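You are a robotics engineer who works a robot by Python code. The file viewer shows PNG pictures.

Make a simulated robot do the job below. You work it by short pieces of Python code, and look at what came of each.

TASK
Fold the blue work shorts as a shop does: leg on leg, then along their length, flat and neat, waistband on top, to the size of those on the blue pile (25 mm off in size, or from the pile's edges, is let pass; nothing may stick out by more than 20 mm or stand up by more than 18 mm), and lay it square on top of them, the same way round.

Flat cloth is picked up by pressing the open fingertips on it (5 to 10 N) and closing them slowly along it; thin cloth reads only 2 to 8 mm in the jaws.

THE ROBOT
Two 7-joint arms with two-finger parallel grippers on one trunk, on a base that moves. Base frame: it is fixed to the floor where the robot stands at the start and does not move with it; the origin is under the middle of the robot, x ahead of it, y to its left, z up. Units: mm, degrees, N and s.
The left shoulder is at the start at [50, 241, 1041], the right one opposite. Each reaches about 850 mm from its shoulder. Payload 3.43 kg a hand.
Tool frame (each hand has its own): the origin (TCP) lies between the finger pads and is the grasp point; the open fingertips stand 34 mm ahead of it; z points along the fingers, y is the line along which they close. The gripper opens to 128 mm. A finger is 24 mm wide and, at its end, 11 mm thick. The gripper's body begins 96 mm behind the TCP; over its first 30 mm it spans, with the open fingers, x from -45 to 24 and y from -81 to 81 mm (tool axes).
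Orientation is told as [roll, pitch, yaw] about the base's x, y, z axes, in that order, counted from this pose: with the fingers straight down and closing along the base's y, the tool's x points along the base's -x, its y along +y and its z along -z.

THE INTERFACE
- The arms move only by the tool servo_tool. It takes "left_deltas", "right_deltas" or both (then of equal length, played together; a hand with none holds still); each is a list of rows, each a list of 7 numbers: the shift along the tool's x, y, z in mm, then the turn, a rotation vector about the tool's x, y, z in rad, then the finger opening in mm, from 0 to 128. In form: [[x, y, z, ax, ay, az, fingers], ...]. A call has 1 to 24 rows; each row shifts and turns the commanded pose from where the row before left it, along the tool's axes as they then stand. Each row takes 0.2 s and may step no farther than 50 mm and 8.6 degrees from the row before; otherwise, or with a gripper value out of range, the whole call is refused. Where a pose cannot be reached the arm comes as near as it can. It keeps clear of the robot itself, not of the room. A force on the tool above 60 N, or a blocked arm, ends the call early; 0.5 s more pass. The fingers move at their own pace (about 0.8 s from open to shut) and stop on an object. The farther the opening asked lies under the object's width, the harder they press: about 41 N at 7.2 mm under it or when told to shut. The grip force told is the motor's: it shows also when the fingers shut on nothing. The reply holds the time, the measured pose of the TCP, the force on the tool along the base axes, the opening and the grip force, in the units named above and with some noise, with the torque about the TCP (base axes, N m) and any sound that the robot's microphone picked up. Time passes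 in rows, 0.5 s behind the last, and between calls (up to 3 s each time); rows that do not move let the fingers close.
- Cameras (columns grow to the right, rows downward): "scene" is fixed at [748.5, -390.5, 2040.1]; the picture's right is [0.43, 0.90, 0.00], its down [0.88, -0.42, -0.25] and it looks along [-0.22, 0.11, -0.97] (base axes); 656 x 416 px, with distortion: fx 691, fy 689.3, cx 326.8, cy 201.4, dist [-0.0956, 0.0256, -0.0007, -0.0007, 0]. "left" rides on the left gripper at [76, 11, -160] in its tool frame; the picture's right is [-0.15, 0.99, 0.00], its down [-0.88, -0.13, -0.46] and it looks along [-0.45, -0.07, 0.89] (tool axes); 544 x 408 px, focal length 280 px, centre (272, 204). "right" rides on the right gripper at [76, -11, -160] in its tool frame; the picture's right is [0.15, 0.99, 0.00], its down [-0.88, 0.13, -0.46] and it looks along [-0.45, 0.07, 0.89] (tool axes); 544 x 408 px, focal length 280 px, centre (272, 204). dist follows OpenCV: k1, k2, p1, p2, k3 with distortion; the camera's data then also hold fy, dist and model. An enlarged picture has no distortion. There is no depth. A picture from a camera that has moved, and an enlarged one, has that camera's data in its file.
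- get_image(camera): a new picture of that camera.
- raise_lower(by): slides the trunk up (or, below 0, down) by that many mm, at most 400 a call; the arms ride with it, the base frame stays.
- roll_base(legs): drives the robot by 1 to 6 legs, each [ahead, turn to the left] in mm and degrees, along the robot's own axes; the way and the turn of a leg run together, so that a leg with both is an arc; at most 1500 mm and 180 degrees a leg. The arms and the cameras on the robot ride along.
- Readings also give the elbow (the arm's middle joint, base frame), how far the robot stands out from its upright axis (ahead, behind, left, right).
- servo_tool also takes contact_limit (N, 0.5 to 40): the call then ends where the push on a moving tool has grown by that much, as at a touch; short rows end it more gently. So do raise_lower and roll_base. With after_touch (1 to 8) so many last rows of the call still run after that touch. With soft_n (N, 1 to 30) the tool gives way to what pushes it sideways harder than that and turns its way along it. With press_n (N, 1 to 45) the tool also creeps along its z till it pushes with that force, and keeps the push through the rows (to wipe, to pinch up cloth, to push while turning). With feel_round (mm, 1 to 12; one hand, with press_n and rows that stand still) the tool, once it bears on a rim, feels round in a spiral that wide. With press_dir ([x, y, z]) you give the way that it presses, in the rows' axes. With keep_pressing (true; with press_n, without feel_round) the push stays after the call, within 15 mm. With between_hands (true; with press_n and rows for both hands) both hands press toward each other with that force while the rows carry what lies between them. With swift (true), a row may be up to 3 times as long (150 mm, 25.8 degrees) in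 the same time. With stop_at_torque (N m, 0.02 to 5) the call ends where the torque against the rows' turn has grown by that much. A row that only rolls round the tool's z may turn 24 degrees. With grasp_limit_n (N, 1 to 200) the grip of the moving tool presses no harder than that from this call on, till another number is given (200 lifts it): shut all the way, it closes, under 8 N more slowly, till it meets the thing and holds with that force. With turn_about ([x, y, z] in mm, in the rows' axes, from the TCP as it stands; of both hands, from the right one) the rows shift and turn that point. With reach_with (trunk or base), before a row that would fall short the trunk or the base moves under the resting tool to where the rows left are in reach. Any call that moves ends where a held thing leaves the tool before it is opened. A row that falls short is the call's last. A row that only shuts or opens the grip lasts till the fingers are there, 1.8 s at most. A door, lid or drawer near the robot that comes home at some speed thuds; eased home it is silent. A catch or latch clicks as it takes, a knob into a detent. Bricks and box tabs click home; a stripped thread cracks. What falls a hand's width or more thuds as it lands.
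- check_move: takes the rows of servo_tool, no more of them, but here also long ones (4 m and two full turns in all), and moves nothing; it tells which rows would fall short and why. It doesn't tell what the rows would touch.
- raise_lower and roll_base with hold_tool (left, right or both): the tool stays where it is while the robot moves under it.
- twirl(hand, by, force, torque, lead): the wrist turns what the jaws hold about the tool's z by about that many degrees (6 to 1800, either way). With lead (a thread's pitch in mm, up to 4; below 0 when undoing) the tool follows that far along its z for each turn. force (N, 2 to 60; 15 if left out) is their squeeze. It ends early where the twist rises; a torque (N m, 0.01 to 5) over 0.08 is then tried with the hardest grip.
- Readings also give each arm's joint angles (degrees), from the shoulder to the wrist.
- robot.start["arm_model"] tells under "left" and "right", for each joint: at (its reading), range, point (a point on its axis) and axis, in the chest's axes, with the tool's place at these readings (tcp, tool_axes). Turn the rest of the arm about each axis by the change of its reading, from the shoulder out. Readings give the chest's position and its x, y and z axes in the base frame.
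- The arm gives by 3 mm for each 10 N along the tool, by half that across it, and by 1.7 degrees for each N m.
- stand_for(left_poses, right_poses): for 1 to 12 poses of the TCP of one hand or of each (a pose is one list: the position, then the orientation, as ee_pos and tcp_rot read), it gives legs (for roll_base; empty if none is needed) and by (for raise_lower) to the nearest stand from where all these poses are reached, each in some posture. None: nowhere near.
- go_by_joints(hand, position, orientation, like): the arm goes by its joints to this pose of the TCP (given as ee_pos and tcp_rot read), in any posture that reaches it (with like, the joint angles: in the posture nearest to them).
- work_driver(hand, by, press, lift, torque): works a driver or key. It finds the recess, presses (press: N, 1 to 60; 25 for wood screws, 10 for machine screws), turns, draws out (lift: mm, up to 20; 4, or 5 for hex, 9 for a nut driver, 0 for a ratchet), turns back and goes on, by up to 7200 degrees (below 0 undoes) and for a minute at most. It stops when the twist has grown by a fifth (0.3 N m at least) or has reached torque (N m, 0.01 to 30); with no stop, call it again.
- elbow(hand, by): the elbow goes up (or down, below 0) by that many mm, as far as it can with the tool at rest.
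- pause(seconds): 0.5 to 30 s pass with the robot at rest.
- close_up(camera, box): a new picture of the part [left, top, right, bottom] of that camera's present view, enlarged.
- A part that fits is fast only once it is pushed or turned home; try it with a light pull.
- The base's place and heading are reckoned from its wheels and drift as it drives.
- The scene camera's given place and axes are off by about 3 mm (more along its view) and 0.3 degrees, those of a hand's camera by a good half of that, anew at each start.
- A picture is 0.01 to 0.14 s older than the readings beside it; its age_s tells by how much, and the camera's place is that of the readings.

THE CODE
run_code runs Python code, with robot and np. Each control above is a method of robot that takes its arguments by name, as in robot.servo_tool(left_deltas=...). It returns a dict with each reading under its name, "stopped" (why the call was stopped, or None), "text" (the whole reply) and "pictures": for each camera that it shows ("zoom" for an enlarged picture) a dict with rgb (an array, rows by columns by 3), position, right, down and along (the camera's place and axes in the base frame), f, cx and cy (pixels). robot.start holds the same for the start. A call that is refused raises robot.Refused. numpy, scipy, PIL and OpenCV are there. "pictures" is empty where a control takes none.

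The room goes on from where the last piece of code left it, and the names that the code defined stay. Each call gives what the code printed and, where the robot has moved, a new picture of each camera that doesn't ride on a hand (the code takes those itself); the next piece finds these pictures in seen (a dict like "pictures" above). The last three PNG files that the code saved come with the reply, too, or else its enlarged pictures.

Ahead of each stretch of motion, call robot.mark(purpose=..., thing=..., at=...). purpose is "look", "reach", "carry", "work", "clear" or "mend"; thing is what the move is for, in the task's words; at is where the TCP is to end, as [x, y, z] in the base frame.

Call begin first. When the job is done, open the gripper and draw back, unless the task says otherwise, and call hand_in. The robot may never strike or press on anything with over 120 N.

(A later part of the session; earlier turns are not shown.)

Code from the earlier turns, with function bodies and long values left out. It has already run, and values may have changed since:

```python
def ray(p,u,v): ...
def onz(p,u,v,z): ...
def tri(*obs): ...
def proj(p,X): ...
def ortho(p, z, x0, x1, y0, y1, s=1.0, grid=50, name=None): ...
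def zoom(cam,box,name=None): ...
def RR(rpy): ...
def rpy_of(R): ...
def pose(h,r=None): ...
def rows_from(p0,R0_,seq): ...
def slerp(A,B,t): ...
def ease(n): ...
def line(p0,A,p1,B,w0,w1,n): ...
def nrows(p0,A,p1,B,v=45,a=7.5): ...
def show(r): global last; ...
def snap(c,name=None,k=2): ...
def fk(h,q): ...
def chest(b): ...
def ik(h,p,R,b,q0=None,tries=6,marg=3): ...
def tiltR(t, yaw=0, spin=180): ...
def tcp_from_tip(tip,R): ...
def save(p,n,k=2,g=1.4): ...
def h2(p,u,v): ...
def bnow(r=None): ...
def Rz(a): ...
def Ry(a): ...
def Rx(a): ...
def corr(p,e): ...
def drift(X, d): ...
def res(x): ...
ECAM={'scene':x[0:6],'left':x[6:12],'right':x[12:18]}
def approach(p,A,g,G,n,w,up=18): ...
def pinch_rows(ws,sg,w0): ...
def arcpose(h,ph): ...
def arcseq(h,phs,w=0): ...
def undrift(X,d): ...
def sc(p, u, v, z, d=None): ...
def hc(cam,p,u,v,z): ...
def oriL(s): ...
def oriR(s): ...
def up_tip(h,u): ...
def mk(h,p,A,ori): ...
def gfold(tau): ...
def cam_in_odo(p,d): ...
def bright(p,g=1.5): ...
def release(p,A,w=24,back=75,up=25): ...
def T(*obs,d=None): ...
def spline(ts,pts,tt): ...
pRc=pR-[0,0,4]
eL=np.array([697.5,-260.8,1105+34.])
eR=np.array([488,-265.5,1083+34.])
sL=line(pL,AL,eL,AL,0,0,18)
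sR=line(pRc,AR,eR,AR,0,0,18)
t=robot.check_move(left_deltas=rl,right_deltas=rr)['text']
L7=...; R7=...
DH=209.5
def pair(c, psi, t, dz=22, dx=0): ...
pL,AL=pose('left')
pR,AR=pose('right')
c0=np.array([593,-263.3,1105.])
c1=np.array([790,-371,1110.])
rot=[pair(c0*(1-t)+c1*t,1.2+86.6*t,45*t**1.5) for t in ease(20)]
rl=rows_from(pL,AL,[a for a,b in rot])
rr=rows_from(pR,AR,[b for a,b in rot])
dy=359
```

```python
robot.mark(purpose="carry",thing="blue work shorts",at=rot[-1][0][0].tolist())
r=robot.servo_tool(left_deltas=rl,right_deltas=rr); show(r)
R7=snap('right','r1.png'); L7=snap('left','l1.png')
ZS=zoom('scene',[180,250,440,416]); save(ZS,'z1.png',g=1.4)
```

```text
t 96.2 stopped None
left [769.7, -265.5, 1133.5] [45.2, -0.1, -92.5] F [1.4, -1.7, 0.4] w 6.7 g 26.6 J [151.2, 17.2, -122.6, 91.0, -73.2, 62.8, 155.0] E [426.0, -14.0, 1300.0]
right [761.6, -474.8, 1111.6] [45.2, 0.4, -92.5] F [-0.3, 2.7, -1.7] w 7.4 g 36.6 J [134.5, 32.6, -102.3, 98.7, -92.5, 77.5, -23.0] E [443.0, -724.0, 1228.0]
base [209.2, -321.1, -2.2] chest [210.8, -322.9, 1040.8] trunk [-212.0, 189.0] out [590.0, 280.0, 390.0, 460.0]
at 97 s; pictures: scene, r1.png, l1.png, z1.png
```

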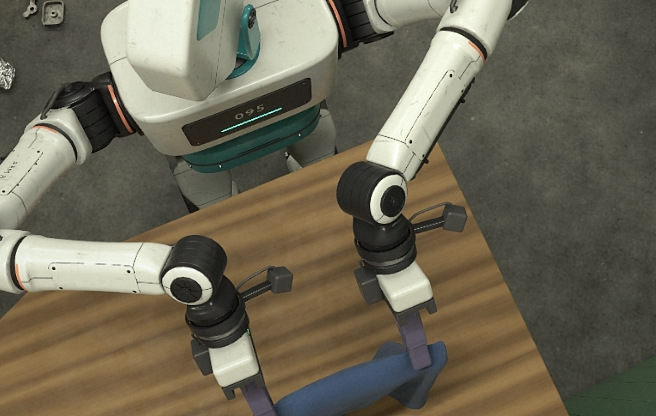

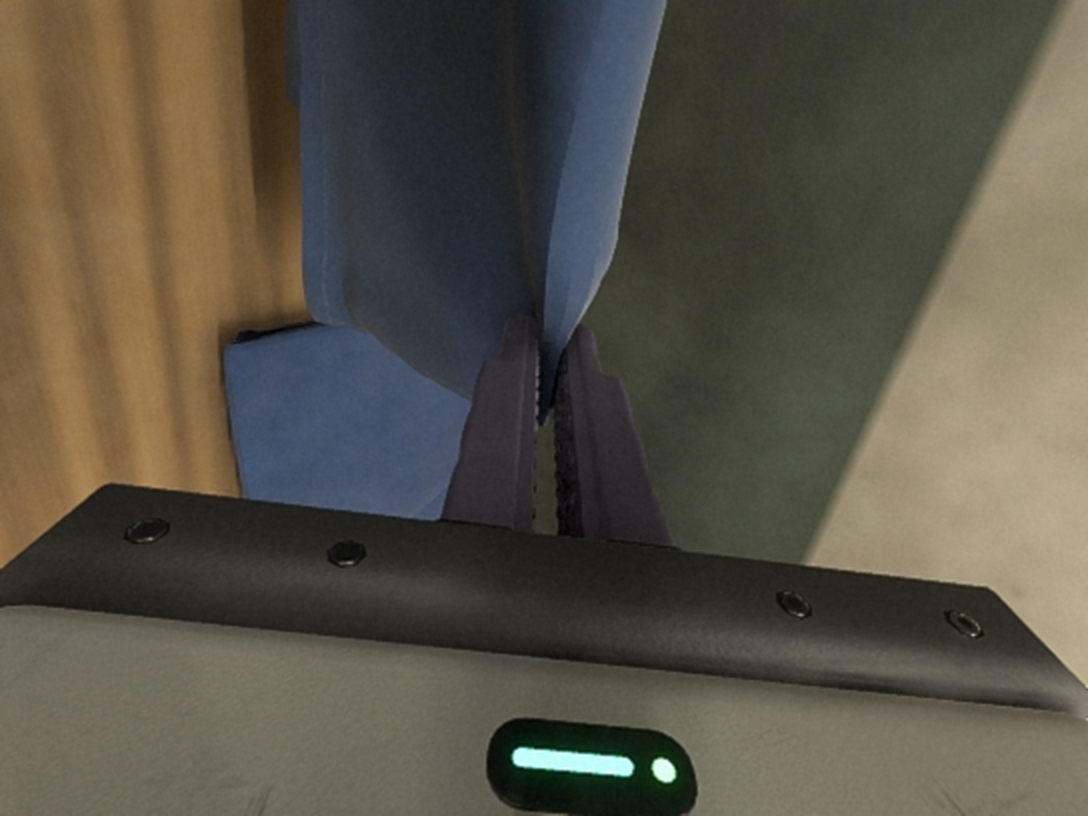

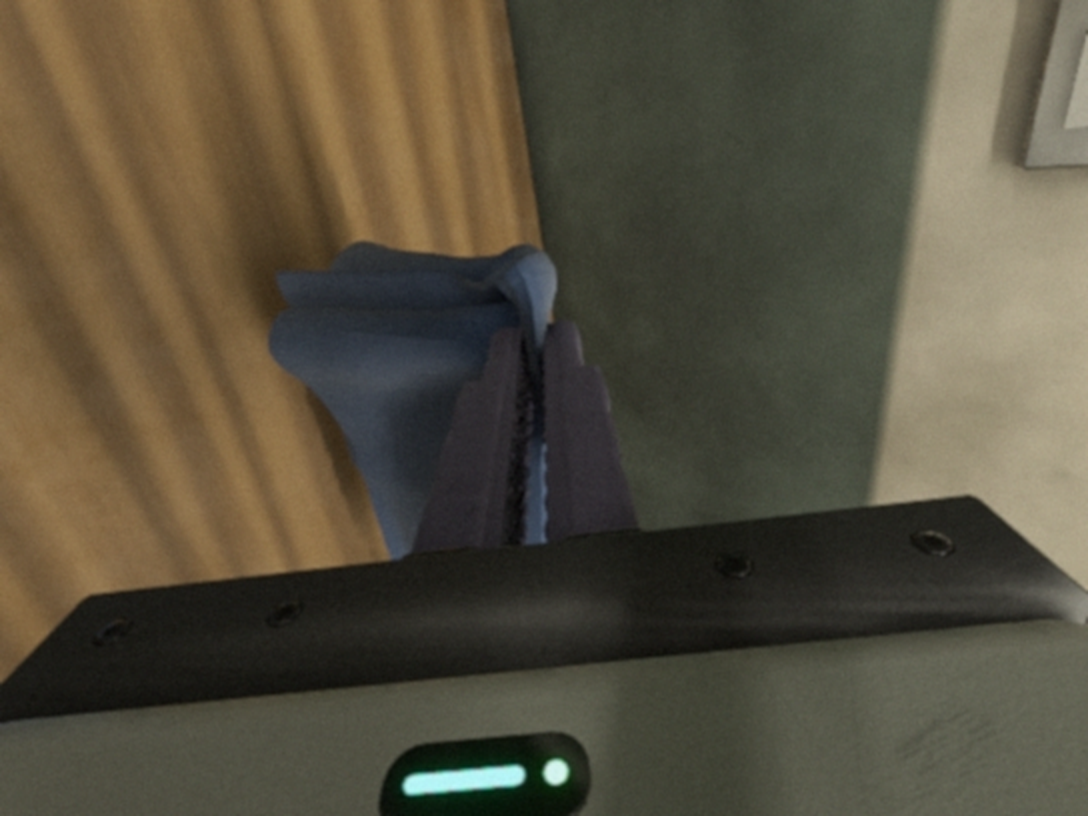

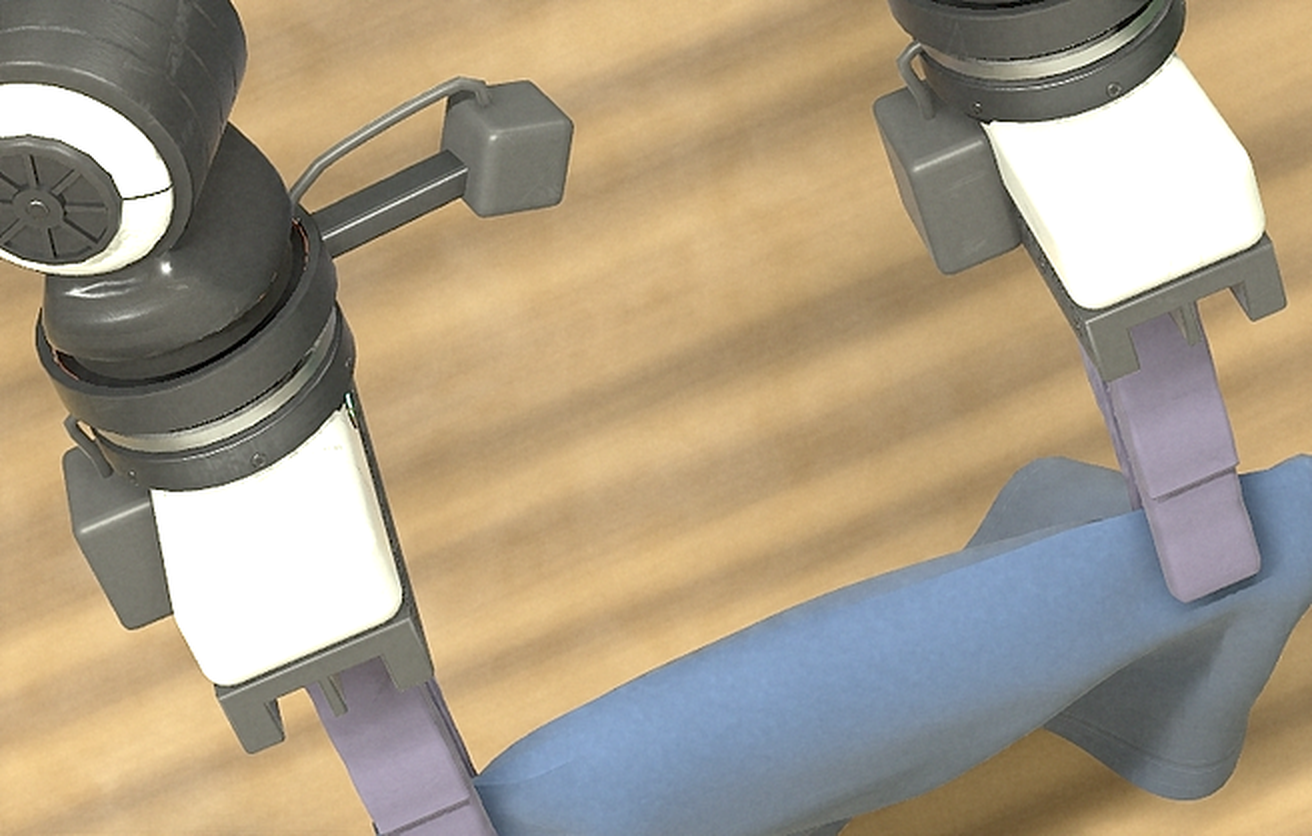

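```python
r=robot.get_image(camera='left'); print(r['text'])
ZL=zoom('left',[120,90,320,240]); save(ZL,'z1.png',g=2.3)
ZR=zoom('right',[100,0,400,225]); save(ZR,'z2.png',g=2.3)
ZS=zoom('scene',[350,325,470,416]); save(ZS,'z3.png',g=1.7)
```

```text
taken
at 98 s; pictures: z1.png, z2.png, z3.png
```

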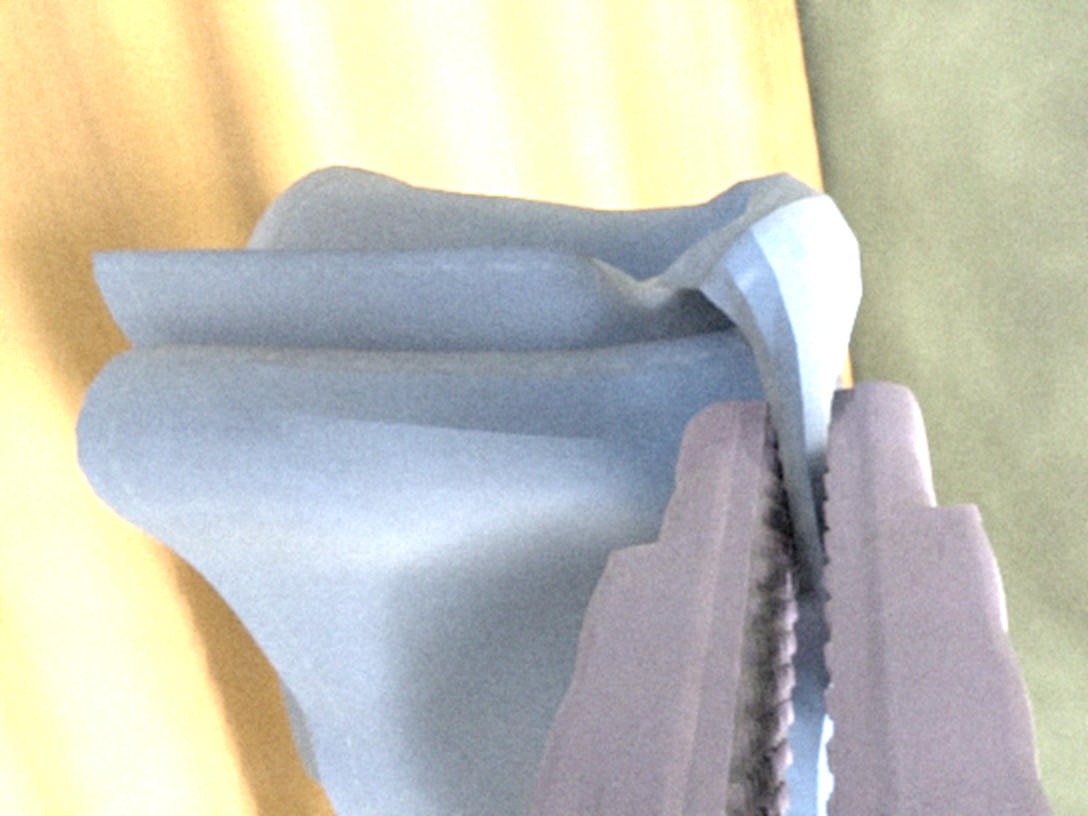

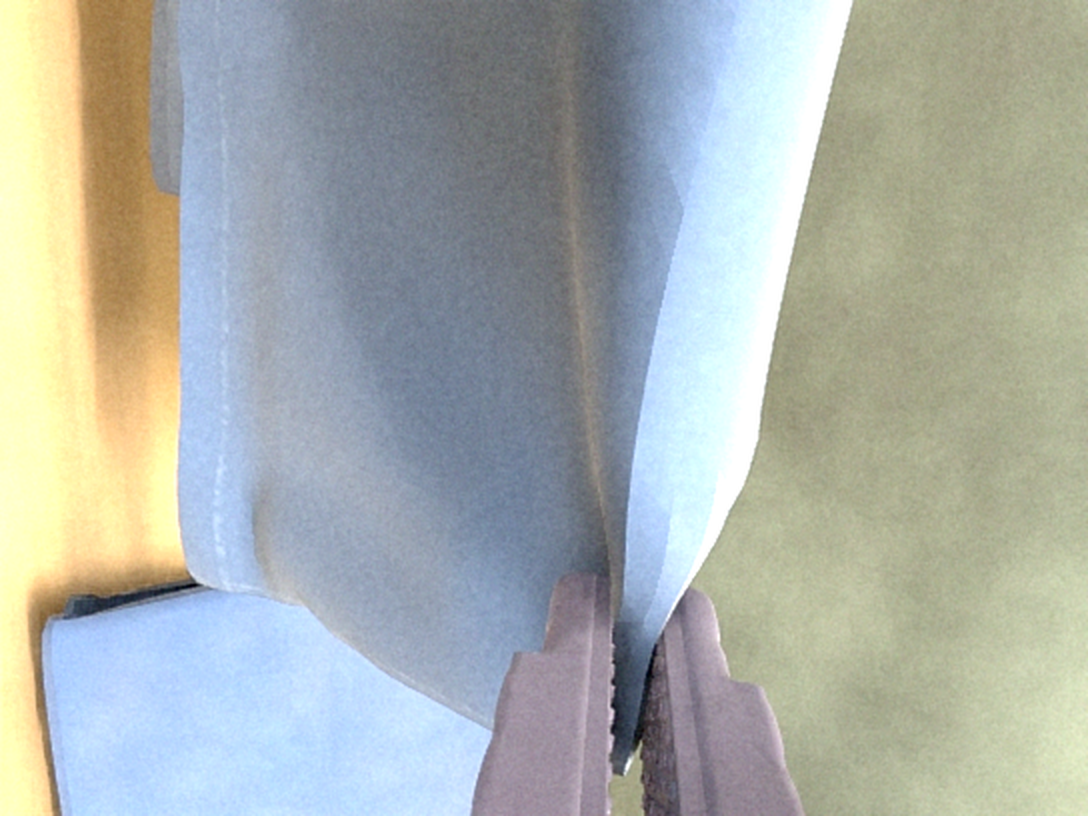

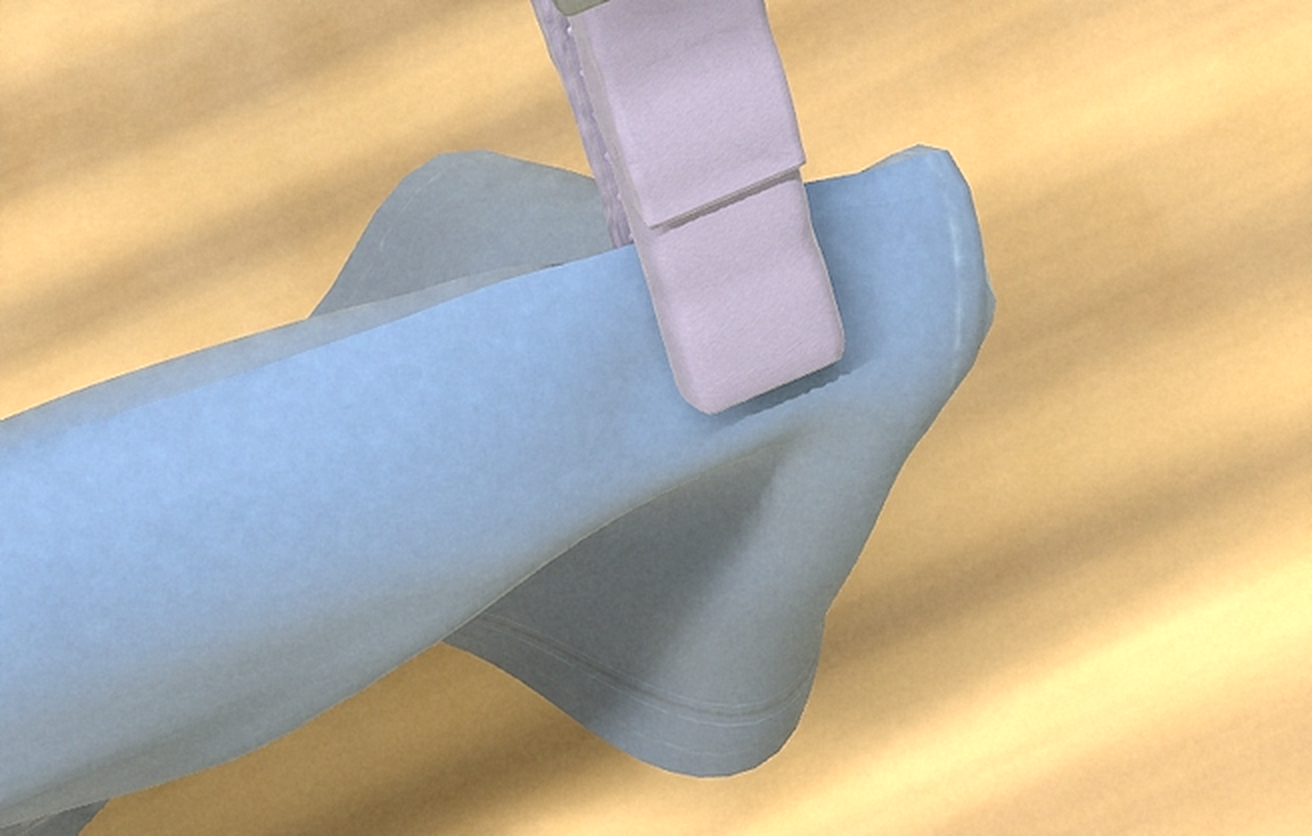

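```python
r=robot.pause(seconds=0.5); show(r)
def ony(cam,p,u,v,y):
    p_,u,v=h2(p,u,v); o,d=ray(corr(p_,ECAM[cam]),u,v); return (o+d*(y-o[1])/d[1]).round(1)
pL,AL=pose('left'); pR,AR=pose('right'); print('tips',(pL+34*AL[:,2]).round(),(pR+34*AR[:,2]).round())
for y in (-230,-245,-260): print(y,'inner leg corner',ony('left',ZL,94,253,y),'curl',ony('left',ZL,77,440,y-20),'waist',ony('left',ZL,335,167,y))
print('curl',T(('scene',ZS,450,152),('left',ZL,77,440)),'waist',T(('scene',ZS,740,775),('left',ZL,335,167)))
for y in (-510,-525,-540): print('outer hem',ony('right',ZR,190,580,y))
for y in (-400,-420,-440): print('outer waist',ony('right',ZR,155,190,y))
```

```text
t 98.8 stopped None
left [769.8, -265.1, 1133.7] [45.2, -0.1, -92.5] F [1.3, -1.5, -0.1] w 6.7 g 26.6 J [151.2, 17.2, -122.6, 90.9, -73.1, 62.8, 154.8] E [426.0, -14.0, 1300.0]
right [762.3, -475.1, 1112.0] [45.1, 0.2, -92.3] F [-0.1, 2.0, -1.5] w 7.4 g 36.6 J [134.5, 32.5, -102.3, 98.4, -92.4, 77.6, -23.5] E [443.0, -723.0, 1228.0]
base [209.2, -321.1, -2.2] chest [210.7, -322.9, 1040.8] trunk [-212.0, 189.0] out [590.0, 280.0, 390.0, 460.0]
tips [ 794. -266. 1110.] [ 786. -476. 1088.]
-230 inner leg corner [ 750.6 -230.   996.5] curl [ 730.4 -250.  1019.8] waist [ 797.9 -230.   990.4]
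-245 inner leg corner [ 778.3 -245.   910.4] curl [ 744.8 -265.   965.6] waist [ 841.3 -245.   902.2]
-260 inner leg corner [ 805.9 -260.   824.2] curl [ 759.3 -280.   911.4] waist [ 884.7 -260.   814. ]
curl (array([ 755.3, -277.2,  923.5]), [0.9, 0.9]) waist (array([ 884.8, -264.1,  808.8]), [4.1, 4.1])
outer hem [ 760.7 -510.   941.3]
outer hem [ 776.2 -525.   904.8]
outer hem [ 791.7 -540.   868.3]
outer waist [ 674.6 -400.  1144.9]
outer waist [ 840.4 -420.   754.9]
outer waist [1006.2 -440.   364.9]
at 99 s; pictures: scene
```

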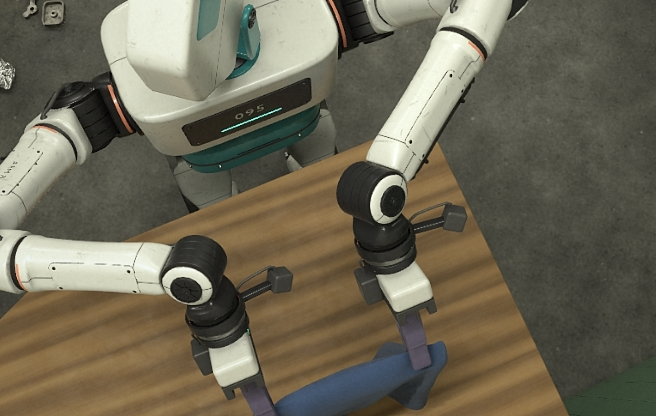

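```python
robot.mark(purpose="carry",thing="blue work shorts",at=[766,-660,1134])
r=robot.roll_base(legs=[[-130,75],[-332,0],[0,-74.5],[190,0]]); show(r)
R9=snap('right','r1.png'); L9=snap('left','l1.png')
```

```text
t 108.9 stopped None
left [759.0, -646.1, 1134.3] [45.1, -0.1, -91.3] F [1.4, -2.4, 1.1] w 6.2 g 24.5 J [151.1, 16.8, -122.5, 90.4, -73.0, 63.2, 155.2] E [412.0, -401.0, 1300.0]
right [753.3, -855.2, 1111.9] [45.3, -0.1, -91.7] F [0.2, 1.4, -0.9] w 7.2 g 35.7 J [134.5, 32.4, -102.3, 98.6, -92.7, 77.8, -23.4] E [437.0, -1107.0, 1228.0]
base [199.5, -710.9, -1.4] chest [200.1, -710.2, 1040.8] trunk [-212.0, 189.0] out [590.0, 280.0, 380.0, 460.0]
at 110 s; pictures: scene, r1.png, l1.png
```

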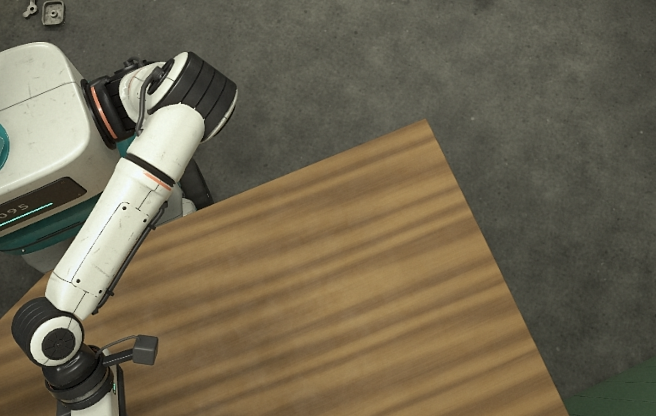

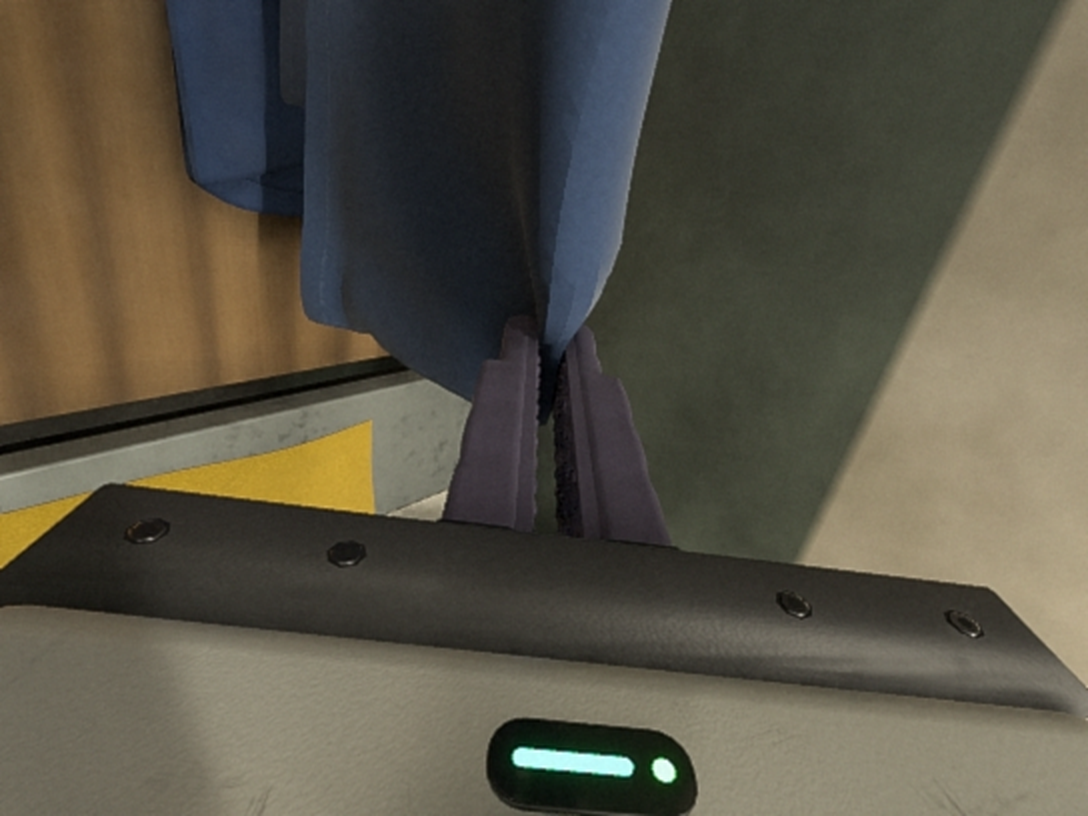

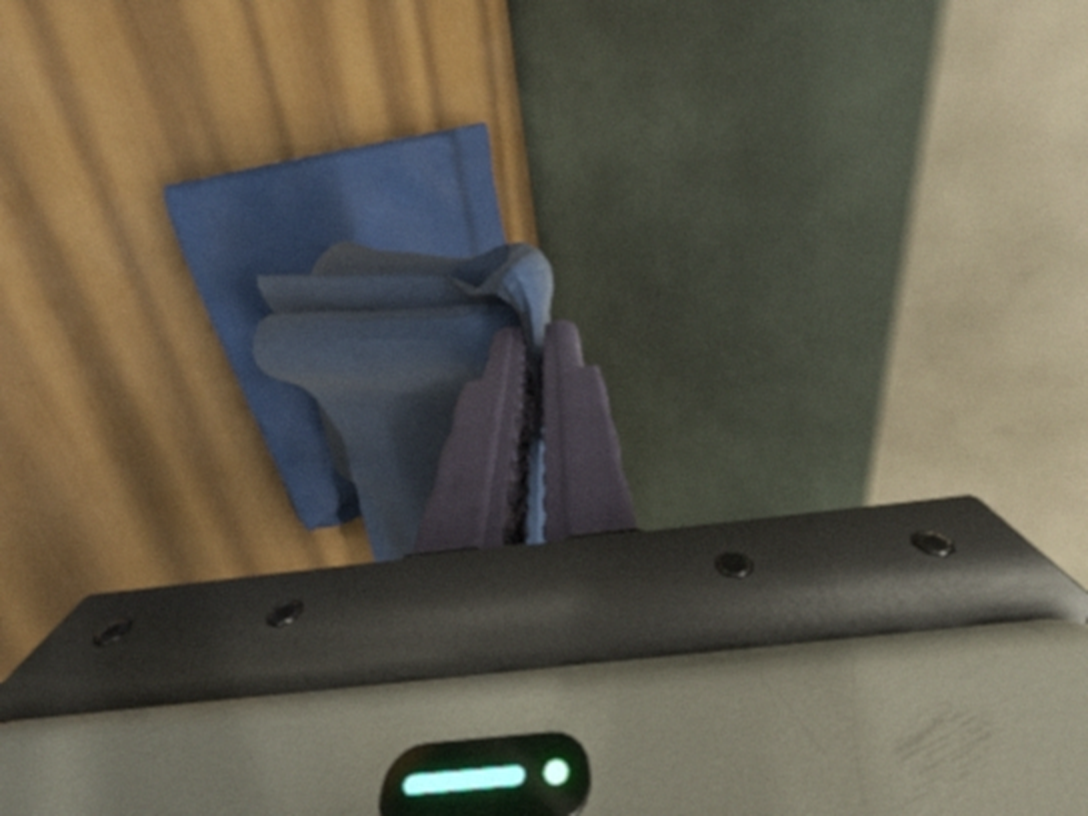

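```python
ZL=zoom('left',[70,45,350,275]); save(ZL,'z1.png',g=2.0)
ZR=zoom('right',[70,0,250,180]); save(ZR,'z2.png',g=2.0)
print('pnl',hc('left',L9,166,187,826),'pfl',hc('left',L9,485,124,827),'pnr',hc('left',L9,310,528,818),hc('right',R9,191,178,818),T(('left',L9,310,528),('right',R9,191,178)))
print('table far edge',hc('left',L9,509,20,800.5),hc('left',L9,537,235,800.5))
print('table right edge',hc('right',R9,5,424,800.5),hc('right',R9,380,358,800.5))
pL,AL=pose('left'); pR,AR=pose('right'); print('tips',(pL+34*AL[:,2]).round(),(pR+34*AR[:,2]).round())
for z in (920,930): print('inner corner',hc('left',L9,258,276,z),'curl',hc('left',L9,253,350,z),'outer hem',hc('right',R9,308,318,z))
print('waist',hc('left',L9,343,242,860),hc('right',R9,283,100,860))
```

```text
pnl [ 751.7 -573.4  826. ] pfl [1012.5 -571.7  827. ] pnr [ 746.9 -847.4  818. ] [ 744.3 -842.1  818. ] (array([ 743.3, -840.8,  827.4]), [1.6, 1.6])
table far edge [1086.  -491.8  800.5] [1077.5 -685.3  800.5]
table right edge [ 628.2 -984.9  800.5] [ 879.3 -996.2  800.5]
tips [ 783. -647. 1110.] [ 777. -856. 1088.]
inner corner [ 755.2 -623.5  920. ] curl [ 737.4 -660.6  920. ] outer hem [ 763.7 -899.   920. ]
inner corner [ 752.2 -621.8  930. ] curl [ 735.  -657.8  930. ] outer hem [ 759.3 -894.9  930. ]
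waist [ 836.1 -628.   860. ] [ 785.3 -793.3  860. ]
at 113 s; pictures: z1.png, z2.png
```

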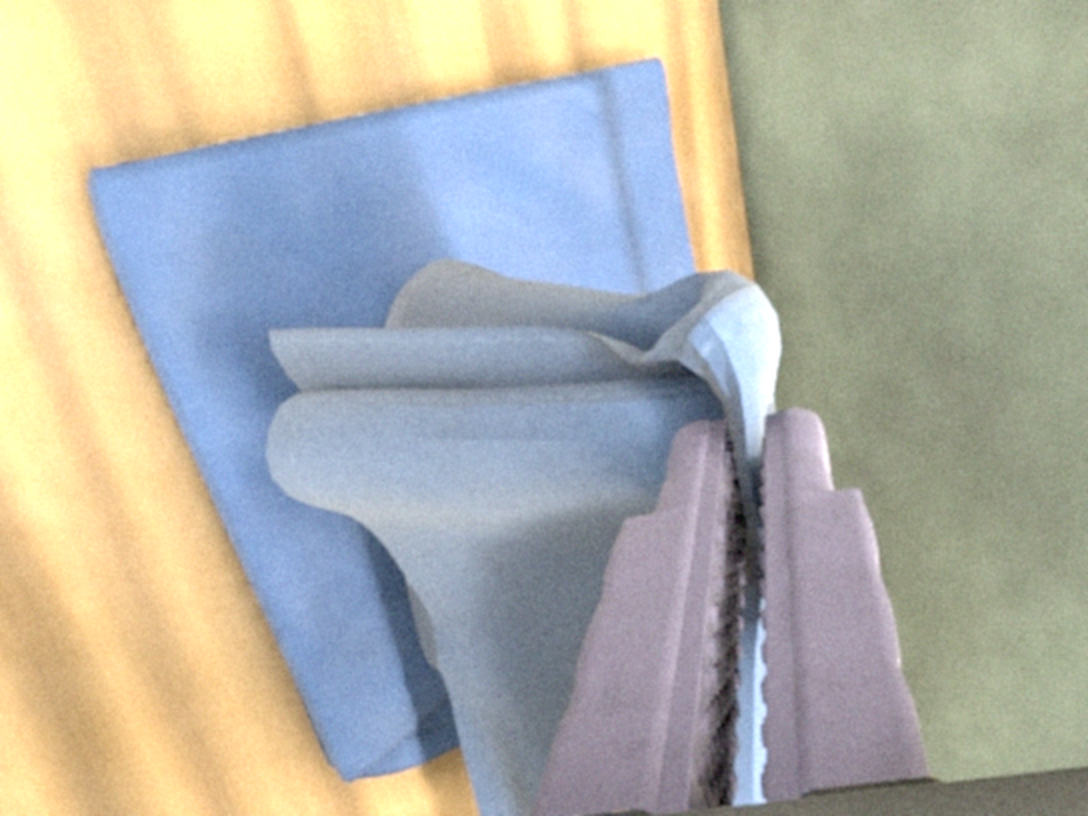

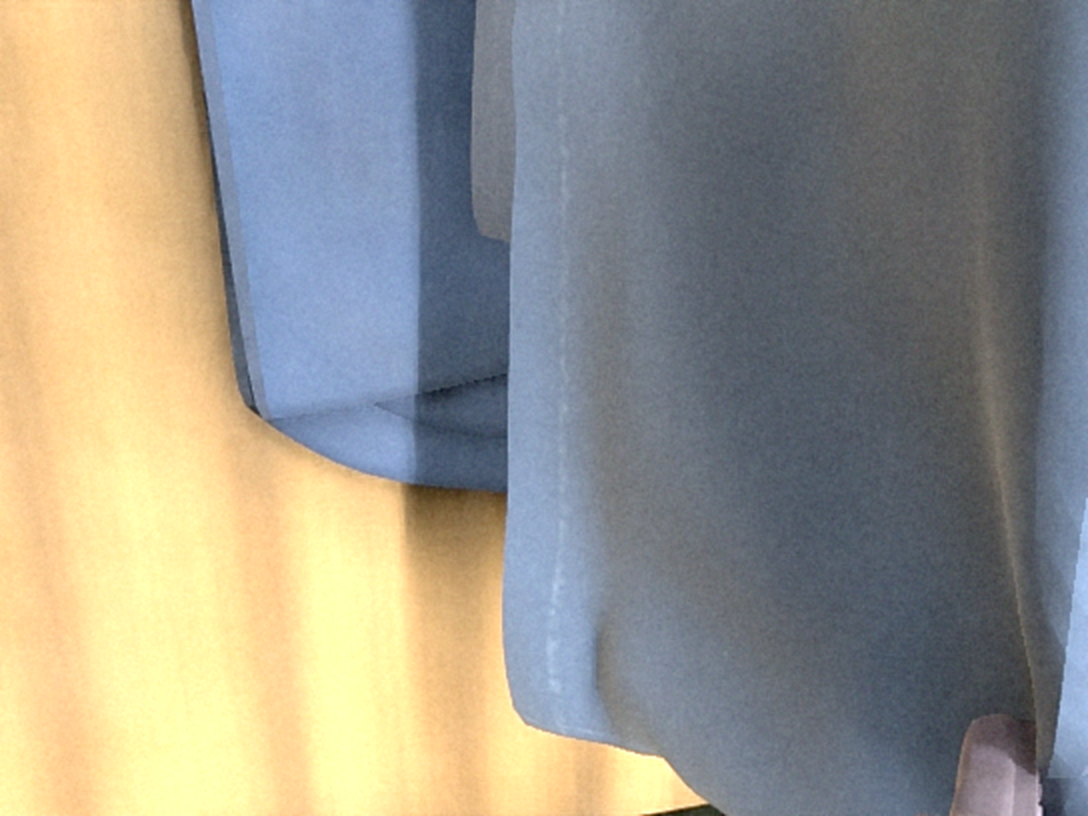

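```python
YC=-611-DH/2; PSI=89.7
pL,AL=pose('left'); pR,AR=pose('right')
def path(keys,n,tt=None):
    K=np.array(keys,float); d=np.r_[0,np.cumsum(np.linalg.norm(np.diff(K[:,:3],axis=0),axis=1))]; d/=d[-1]
    V=spline(d,K,ease(n) if tt is None else tt)
    return [pair(v[:3],v[3],v[4],v[5],v[6]) for v in V]
def both(seq,pl=None):
    pL,AL=pose('left'); pR,AR=pose('right')
    return rows_from(pL,AL,[a for a,b in seq]),rows_from(pR,AR,[b for a,b in seq])
k0=[780,-751.5,1110,88.5,45.2,22,0]
for tf,te in ((64,52),(68,52),(68,56)):
    keys=[k0,[920,YC-8,1112,PSI,56,22,0],[1030,YC,1092,PSI,tf,22,0],[1032,YC,1050,PSI,tf,22,0],[1005,YC,1014,PSI,tf-2,22,0],[975,YC,1002,PSI,62,22,0],[920,YC,998,PSI,60,22,0],[860,YC,942,PSI,58,20,2],[810,YC,890,PSI,55,12,10],[767,YC,846,PSI,te,0,22]]
    rl,rr=both([pair(v[:3],*v[3:]) for v in keys[1:]])
    print(tf,te,robot.check_move(left_deltas=rl,right_deltas=rr)['text'])
```

```text
64 52 every row is in reach
68 52 every row is in reach
68 56 every row is in reach
at 113 s; pictures: scene
```

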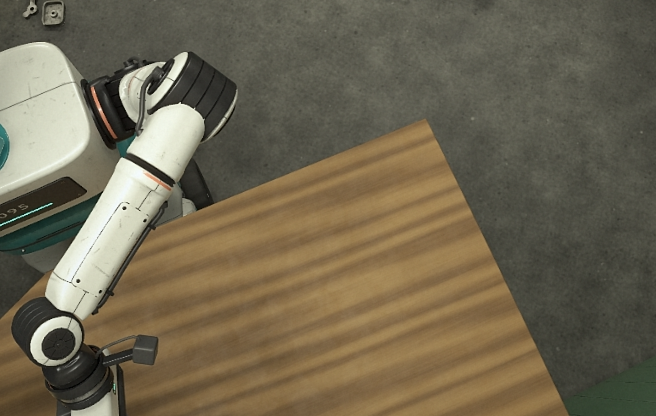

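```python
keys=[k0,[920,YC-8,1112,PSI,56,22,0],[1018,YC,1097,PSI,63,22,0],[1030,YC,1056,PSI,64,22,0]]
seq=path(keys,20); rl,rr=both(seq)
robot.mark(purpose="carry",thing="blue work shorts",at=[740,-611,867])
r=robot.servo_tool(left_deltas=rl,right_deltas=rr); show(r)
R9=snap('right','r1.png'); L9=snap('left','l1.png')
```

```text
t 117.7 stopped None
left [999.4, -610.3, 1071.5] [63.7, -0.2, -90.4] F [2.3, -3.3, 0.0] w 6.0 g 24.1 J [117.9, 8.9, -122.2, 52.1, -103.3, 41.6, 150.8] E [535.0, -446.0, 1176.0]
right [999.4, -820.0, 1049.0] [63.7, 0.0, -90.5] F [-1.0, 0.8, -3.6] w 7.2 g 35.0 J [110.0, 8.0, -109.4, 49.4, -114.6, 45.2, -31.1] E [537.1, -984.0, 1140.0]
base [201.6, -712.4, -1.5] chest [200.6, -710.2, 1040.5] trunk [-212.0, 189.0] out [840.0, 280.0, 350.0, 340.0]
at 118 s; pictures: scene, r1.png, l1.png
```

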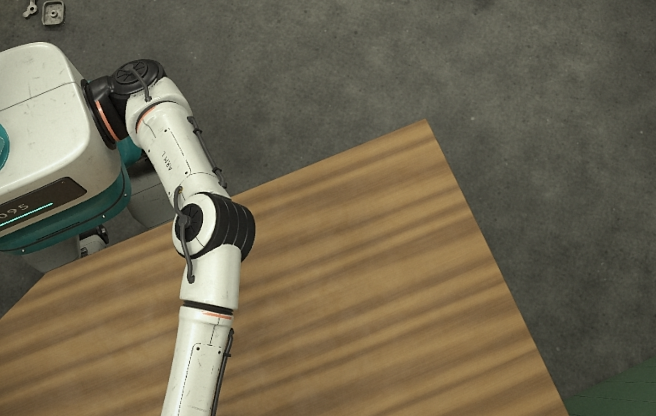

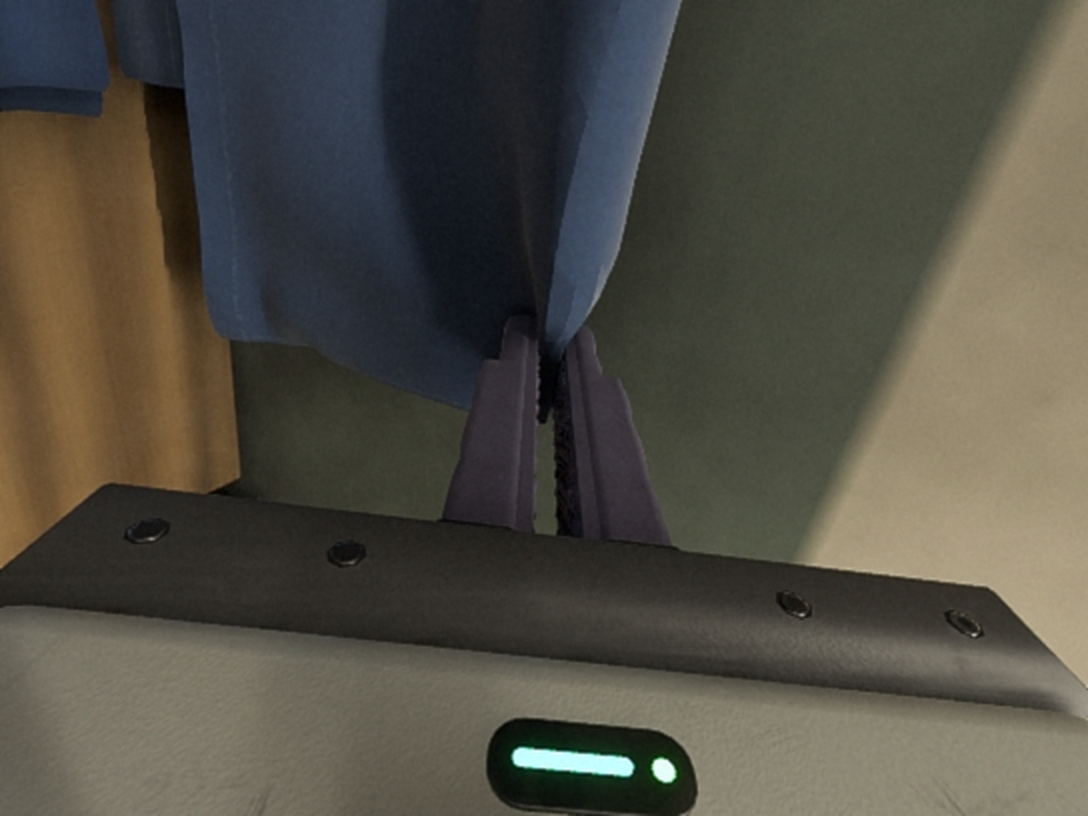

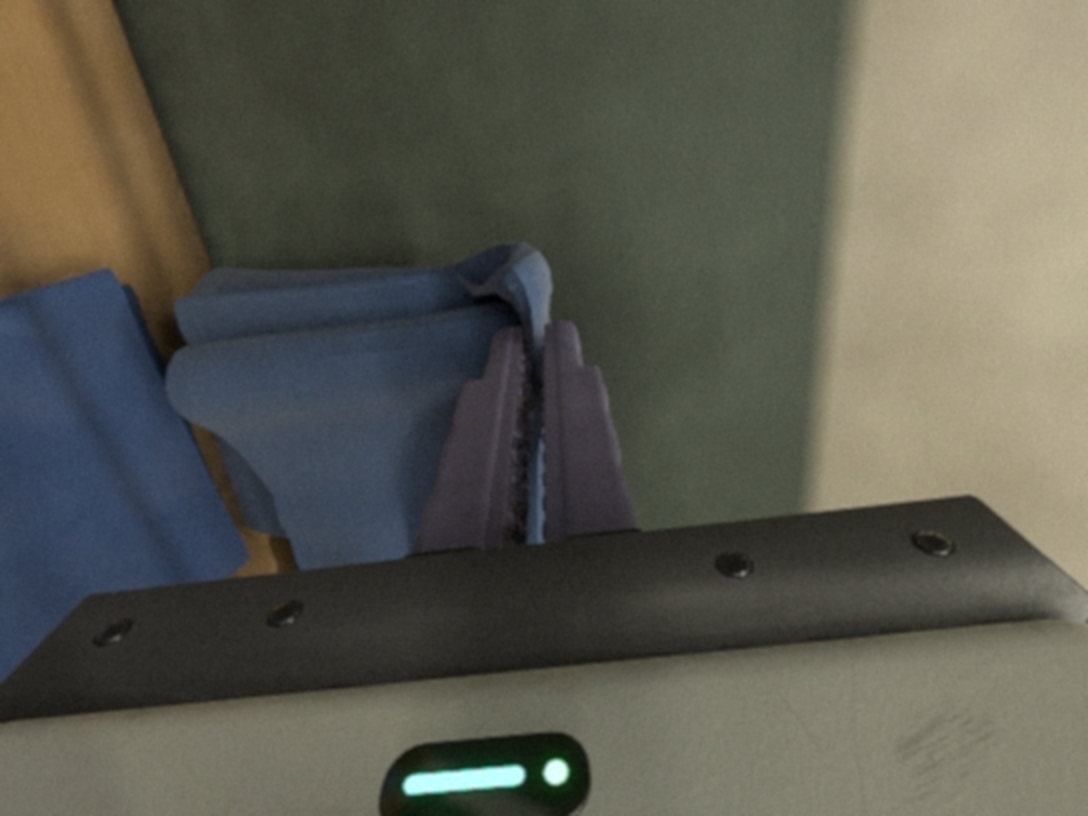

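```python
for z in (860,870,880): print(z,'inner',hc('left',L9,174,303,z),'curl',hc('left',L9,166,380,z),'outer hem',hc('right',R9,217,333,z))
for z in (800,812): print('outer waist',hc('right',R9,124,75,z),hc('left',L9,247,527,z))
keys=[[1030,YC,1056,PSI,64,22,0],[1016,YC,1026,PSI,63.5,22,0],[997,YC,1010,PSI,63,22,0],[970,YC,1001,PSI,62,22,0],[915,YC,994,PSI,60,22,0]]
seq=path(keys,14); rl,rr=both(seq)
robot.mark(purpose="carry",thing="blue work shorts",at=[740,-611,867])
r=robot.servo_tool(left_deltas=rl,right_deltas=rr); show(r)
R9=snap('right','r1.png'); L9=snap('left','l1.png'); save(zoom('left',[40,100,310,300]),'z1.png',g=2.2)
```

```text
860 inner [1018.3 -588.4  860. ] curl [ 998.5 -621.2  860. ] outer hem [1023.4 -863.1  860. ]
870 inner [1012.9 -586.5  870. ] curl [ 993.8 -618.2  870. ] outer hem [1016.5 -858.4  870. ]
880 inner [1007.5 -584.7  880. ] curl [ 989.1 -615.2  880. ] outer hem [1009.7 -853.7  880. ]
outer waist [1036.1 -755.6  800. ] [1030.6 -754.7  800. ]
outer waist [1028.9 -755.1  812. ] [1024.8 -747.2  812. ]
t 121.2 stopped None
left [886.7, -611.0, 1010.3] [60.5, 0.2, -90.3] F [2.9, -1.8, 0.0] w 5.5 g 40.7 J [109.6, 27.5, -101.3, 91.2, -131.2, 65.4, 167.7] E [528.0, -351.0, 1132.0]
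right [885.1, -821.3, 989.0] [60.5, 0.0, -90.1] F [0.2, 1.8, -3.1] w 7.2 g 35.1 J [115.3, 23.0, -113.2, 90.1, -128.6, 57.1, -5.0] E [510.0, -1063.0, 1159.0]
base [201.6, -712.4, -1.5] chest [200.6, -710.3, 1040.5] trunk [-212.0, 189.0] out [720.0, 280.0, 430.0, 420.0]
at 121 s; pictures: scene, r1.png, l1.png, z1.png
```

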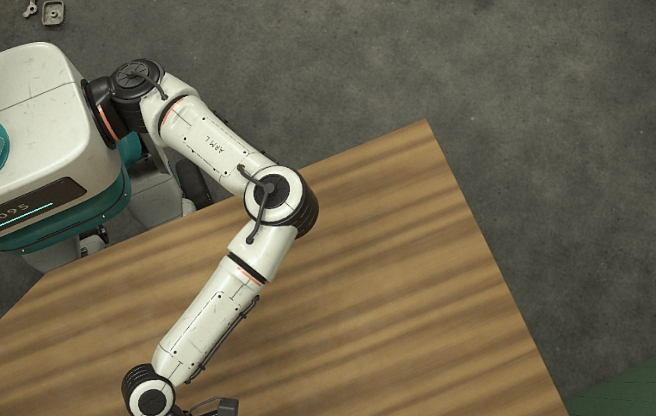

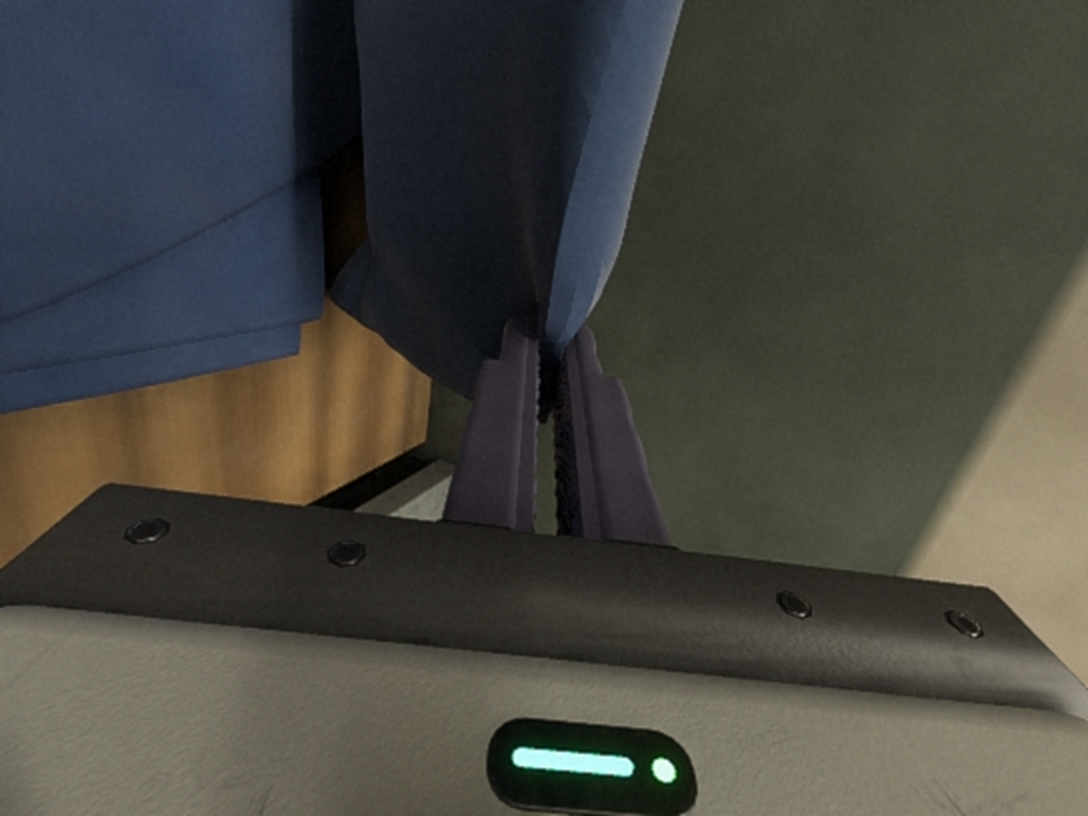

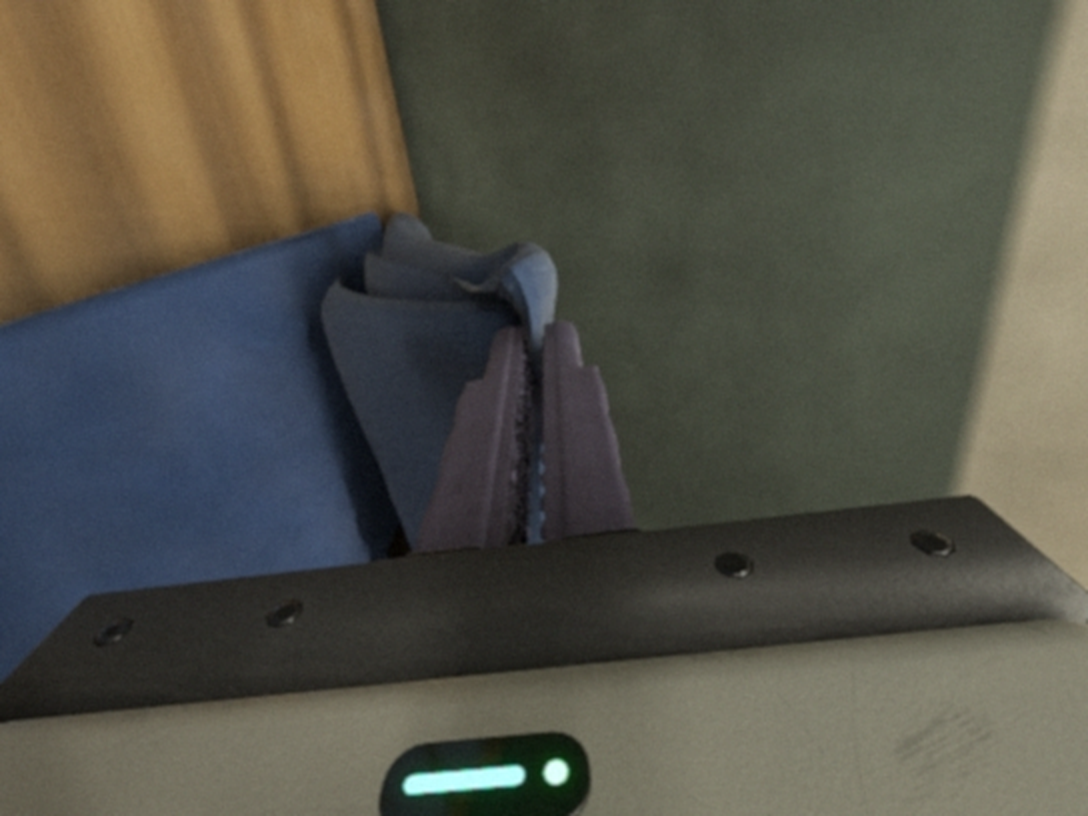

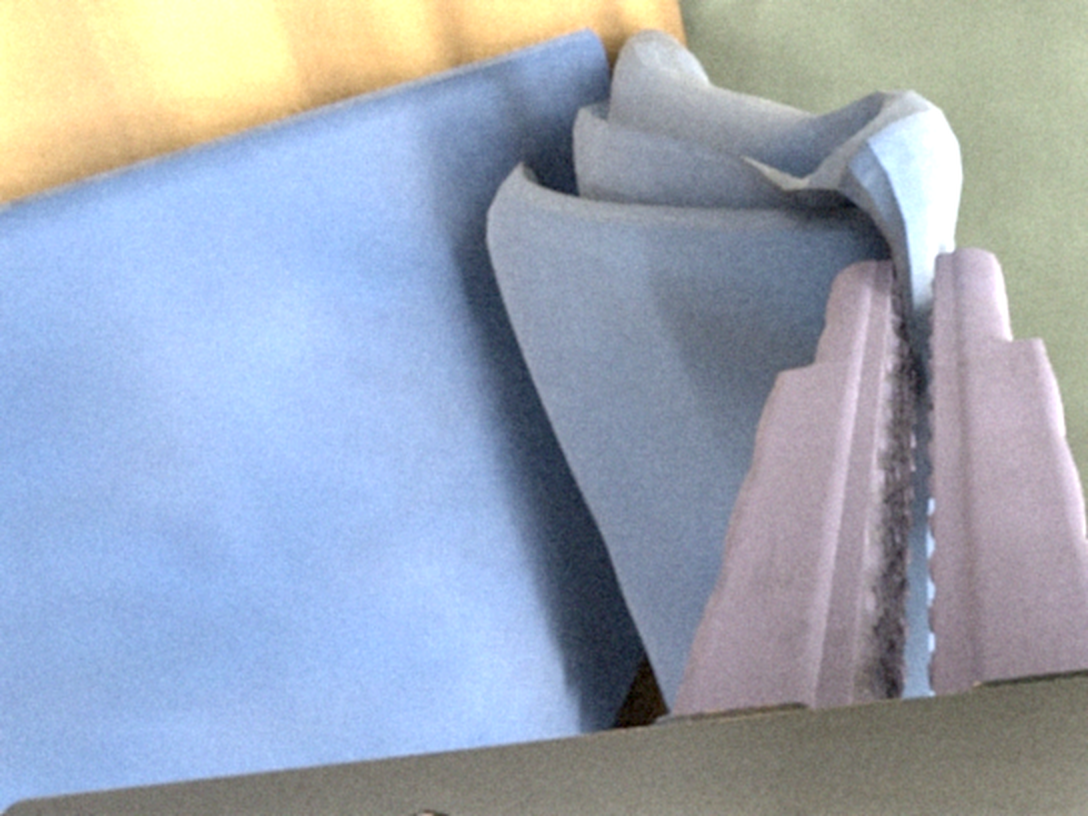

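```python
ZR=zoom('right',[120,70,250,210]); save(ZR,'z1.png',g=2.8)
for z in (805,820,830): print(z,hc('right',R9,330,293,z))
print('pile hem corner',hc('right',R9,322,319,821),hc('right',R9,299,353,818))
print('inner hem',hc('left',L9,337,279,828),'pile far left',hc('left',L9,374,212,827))
```

```text
805 [ 964.6 -853.3  805. ]
820 [ 951.4 -847.   820. ]
830 [ 942.5 -842.8  830. ]
pile hem corner [ 944.5 -860.2  821. ] [ 930.8 -877.6  818. ]
inner hem [ 969.4 -598.1  828. ] pile far left [1012.2 -569.4  827. ]
at 121 s; pictures: z1.png
```

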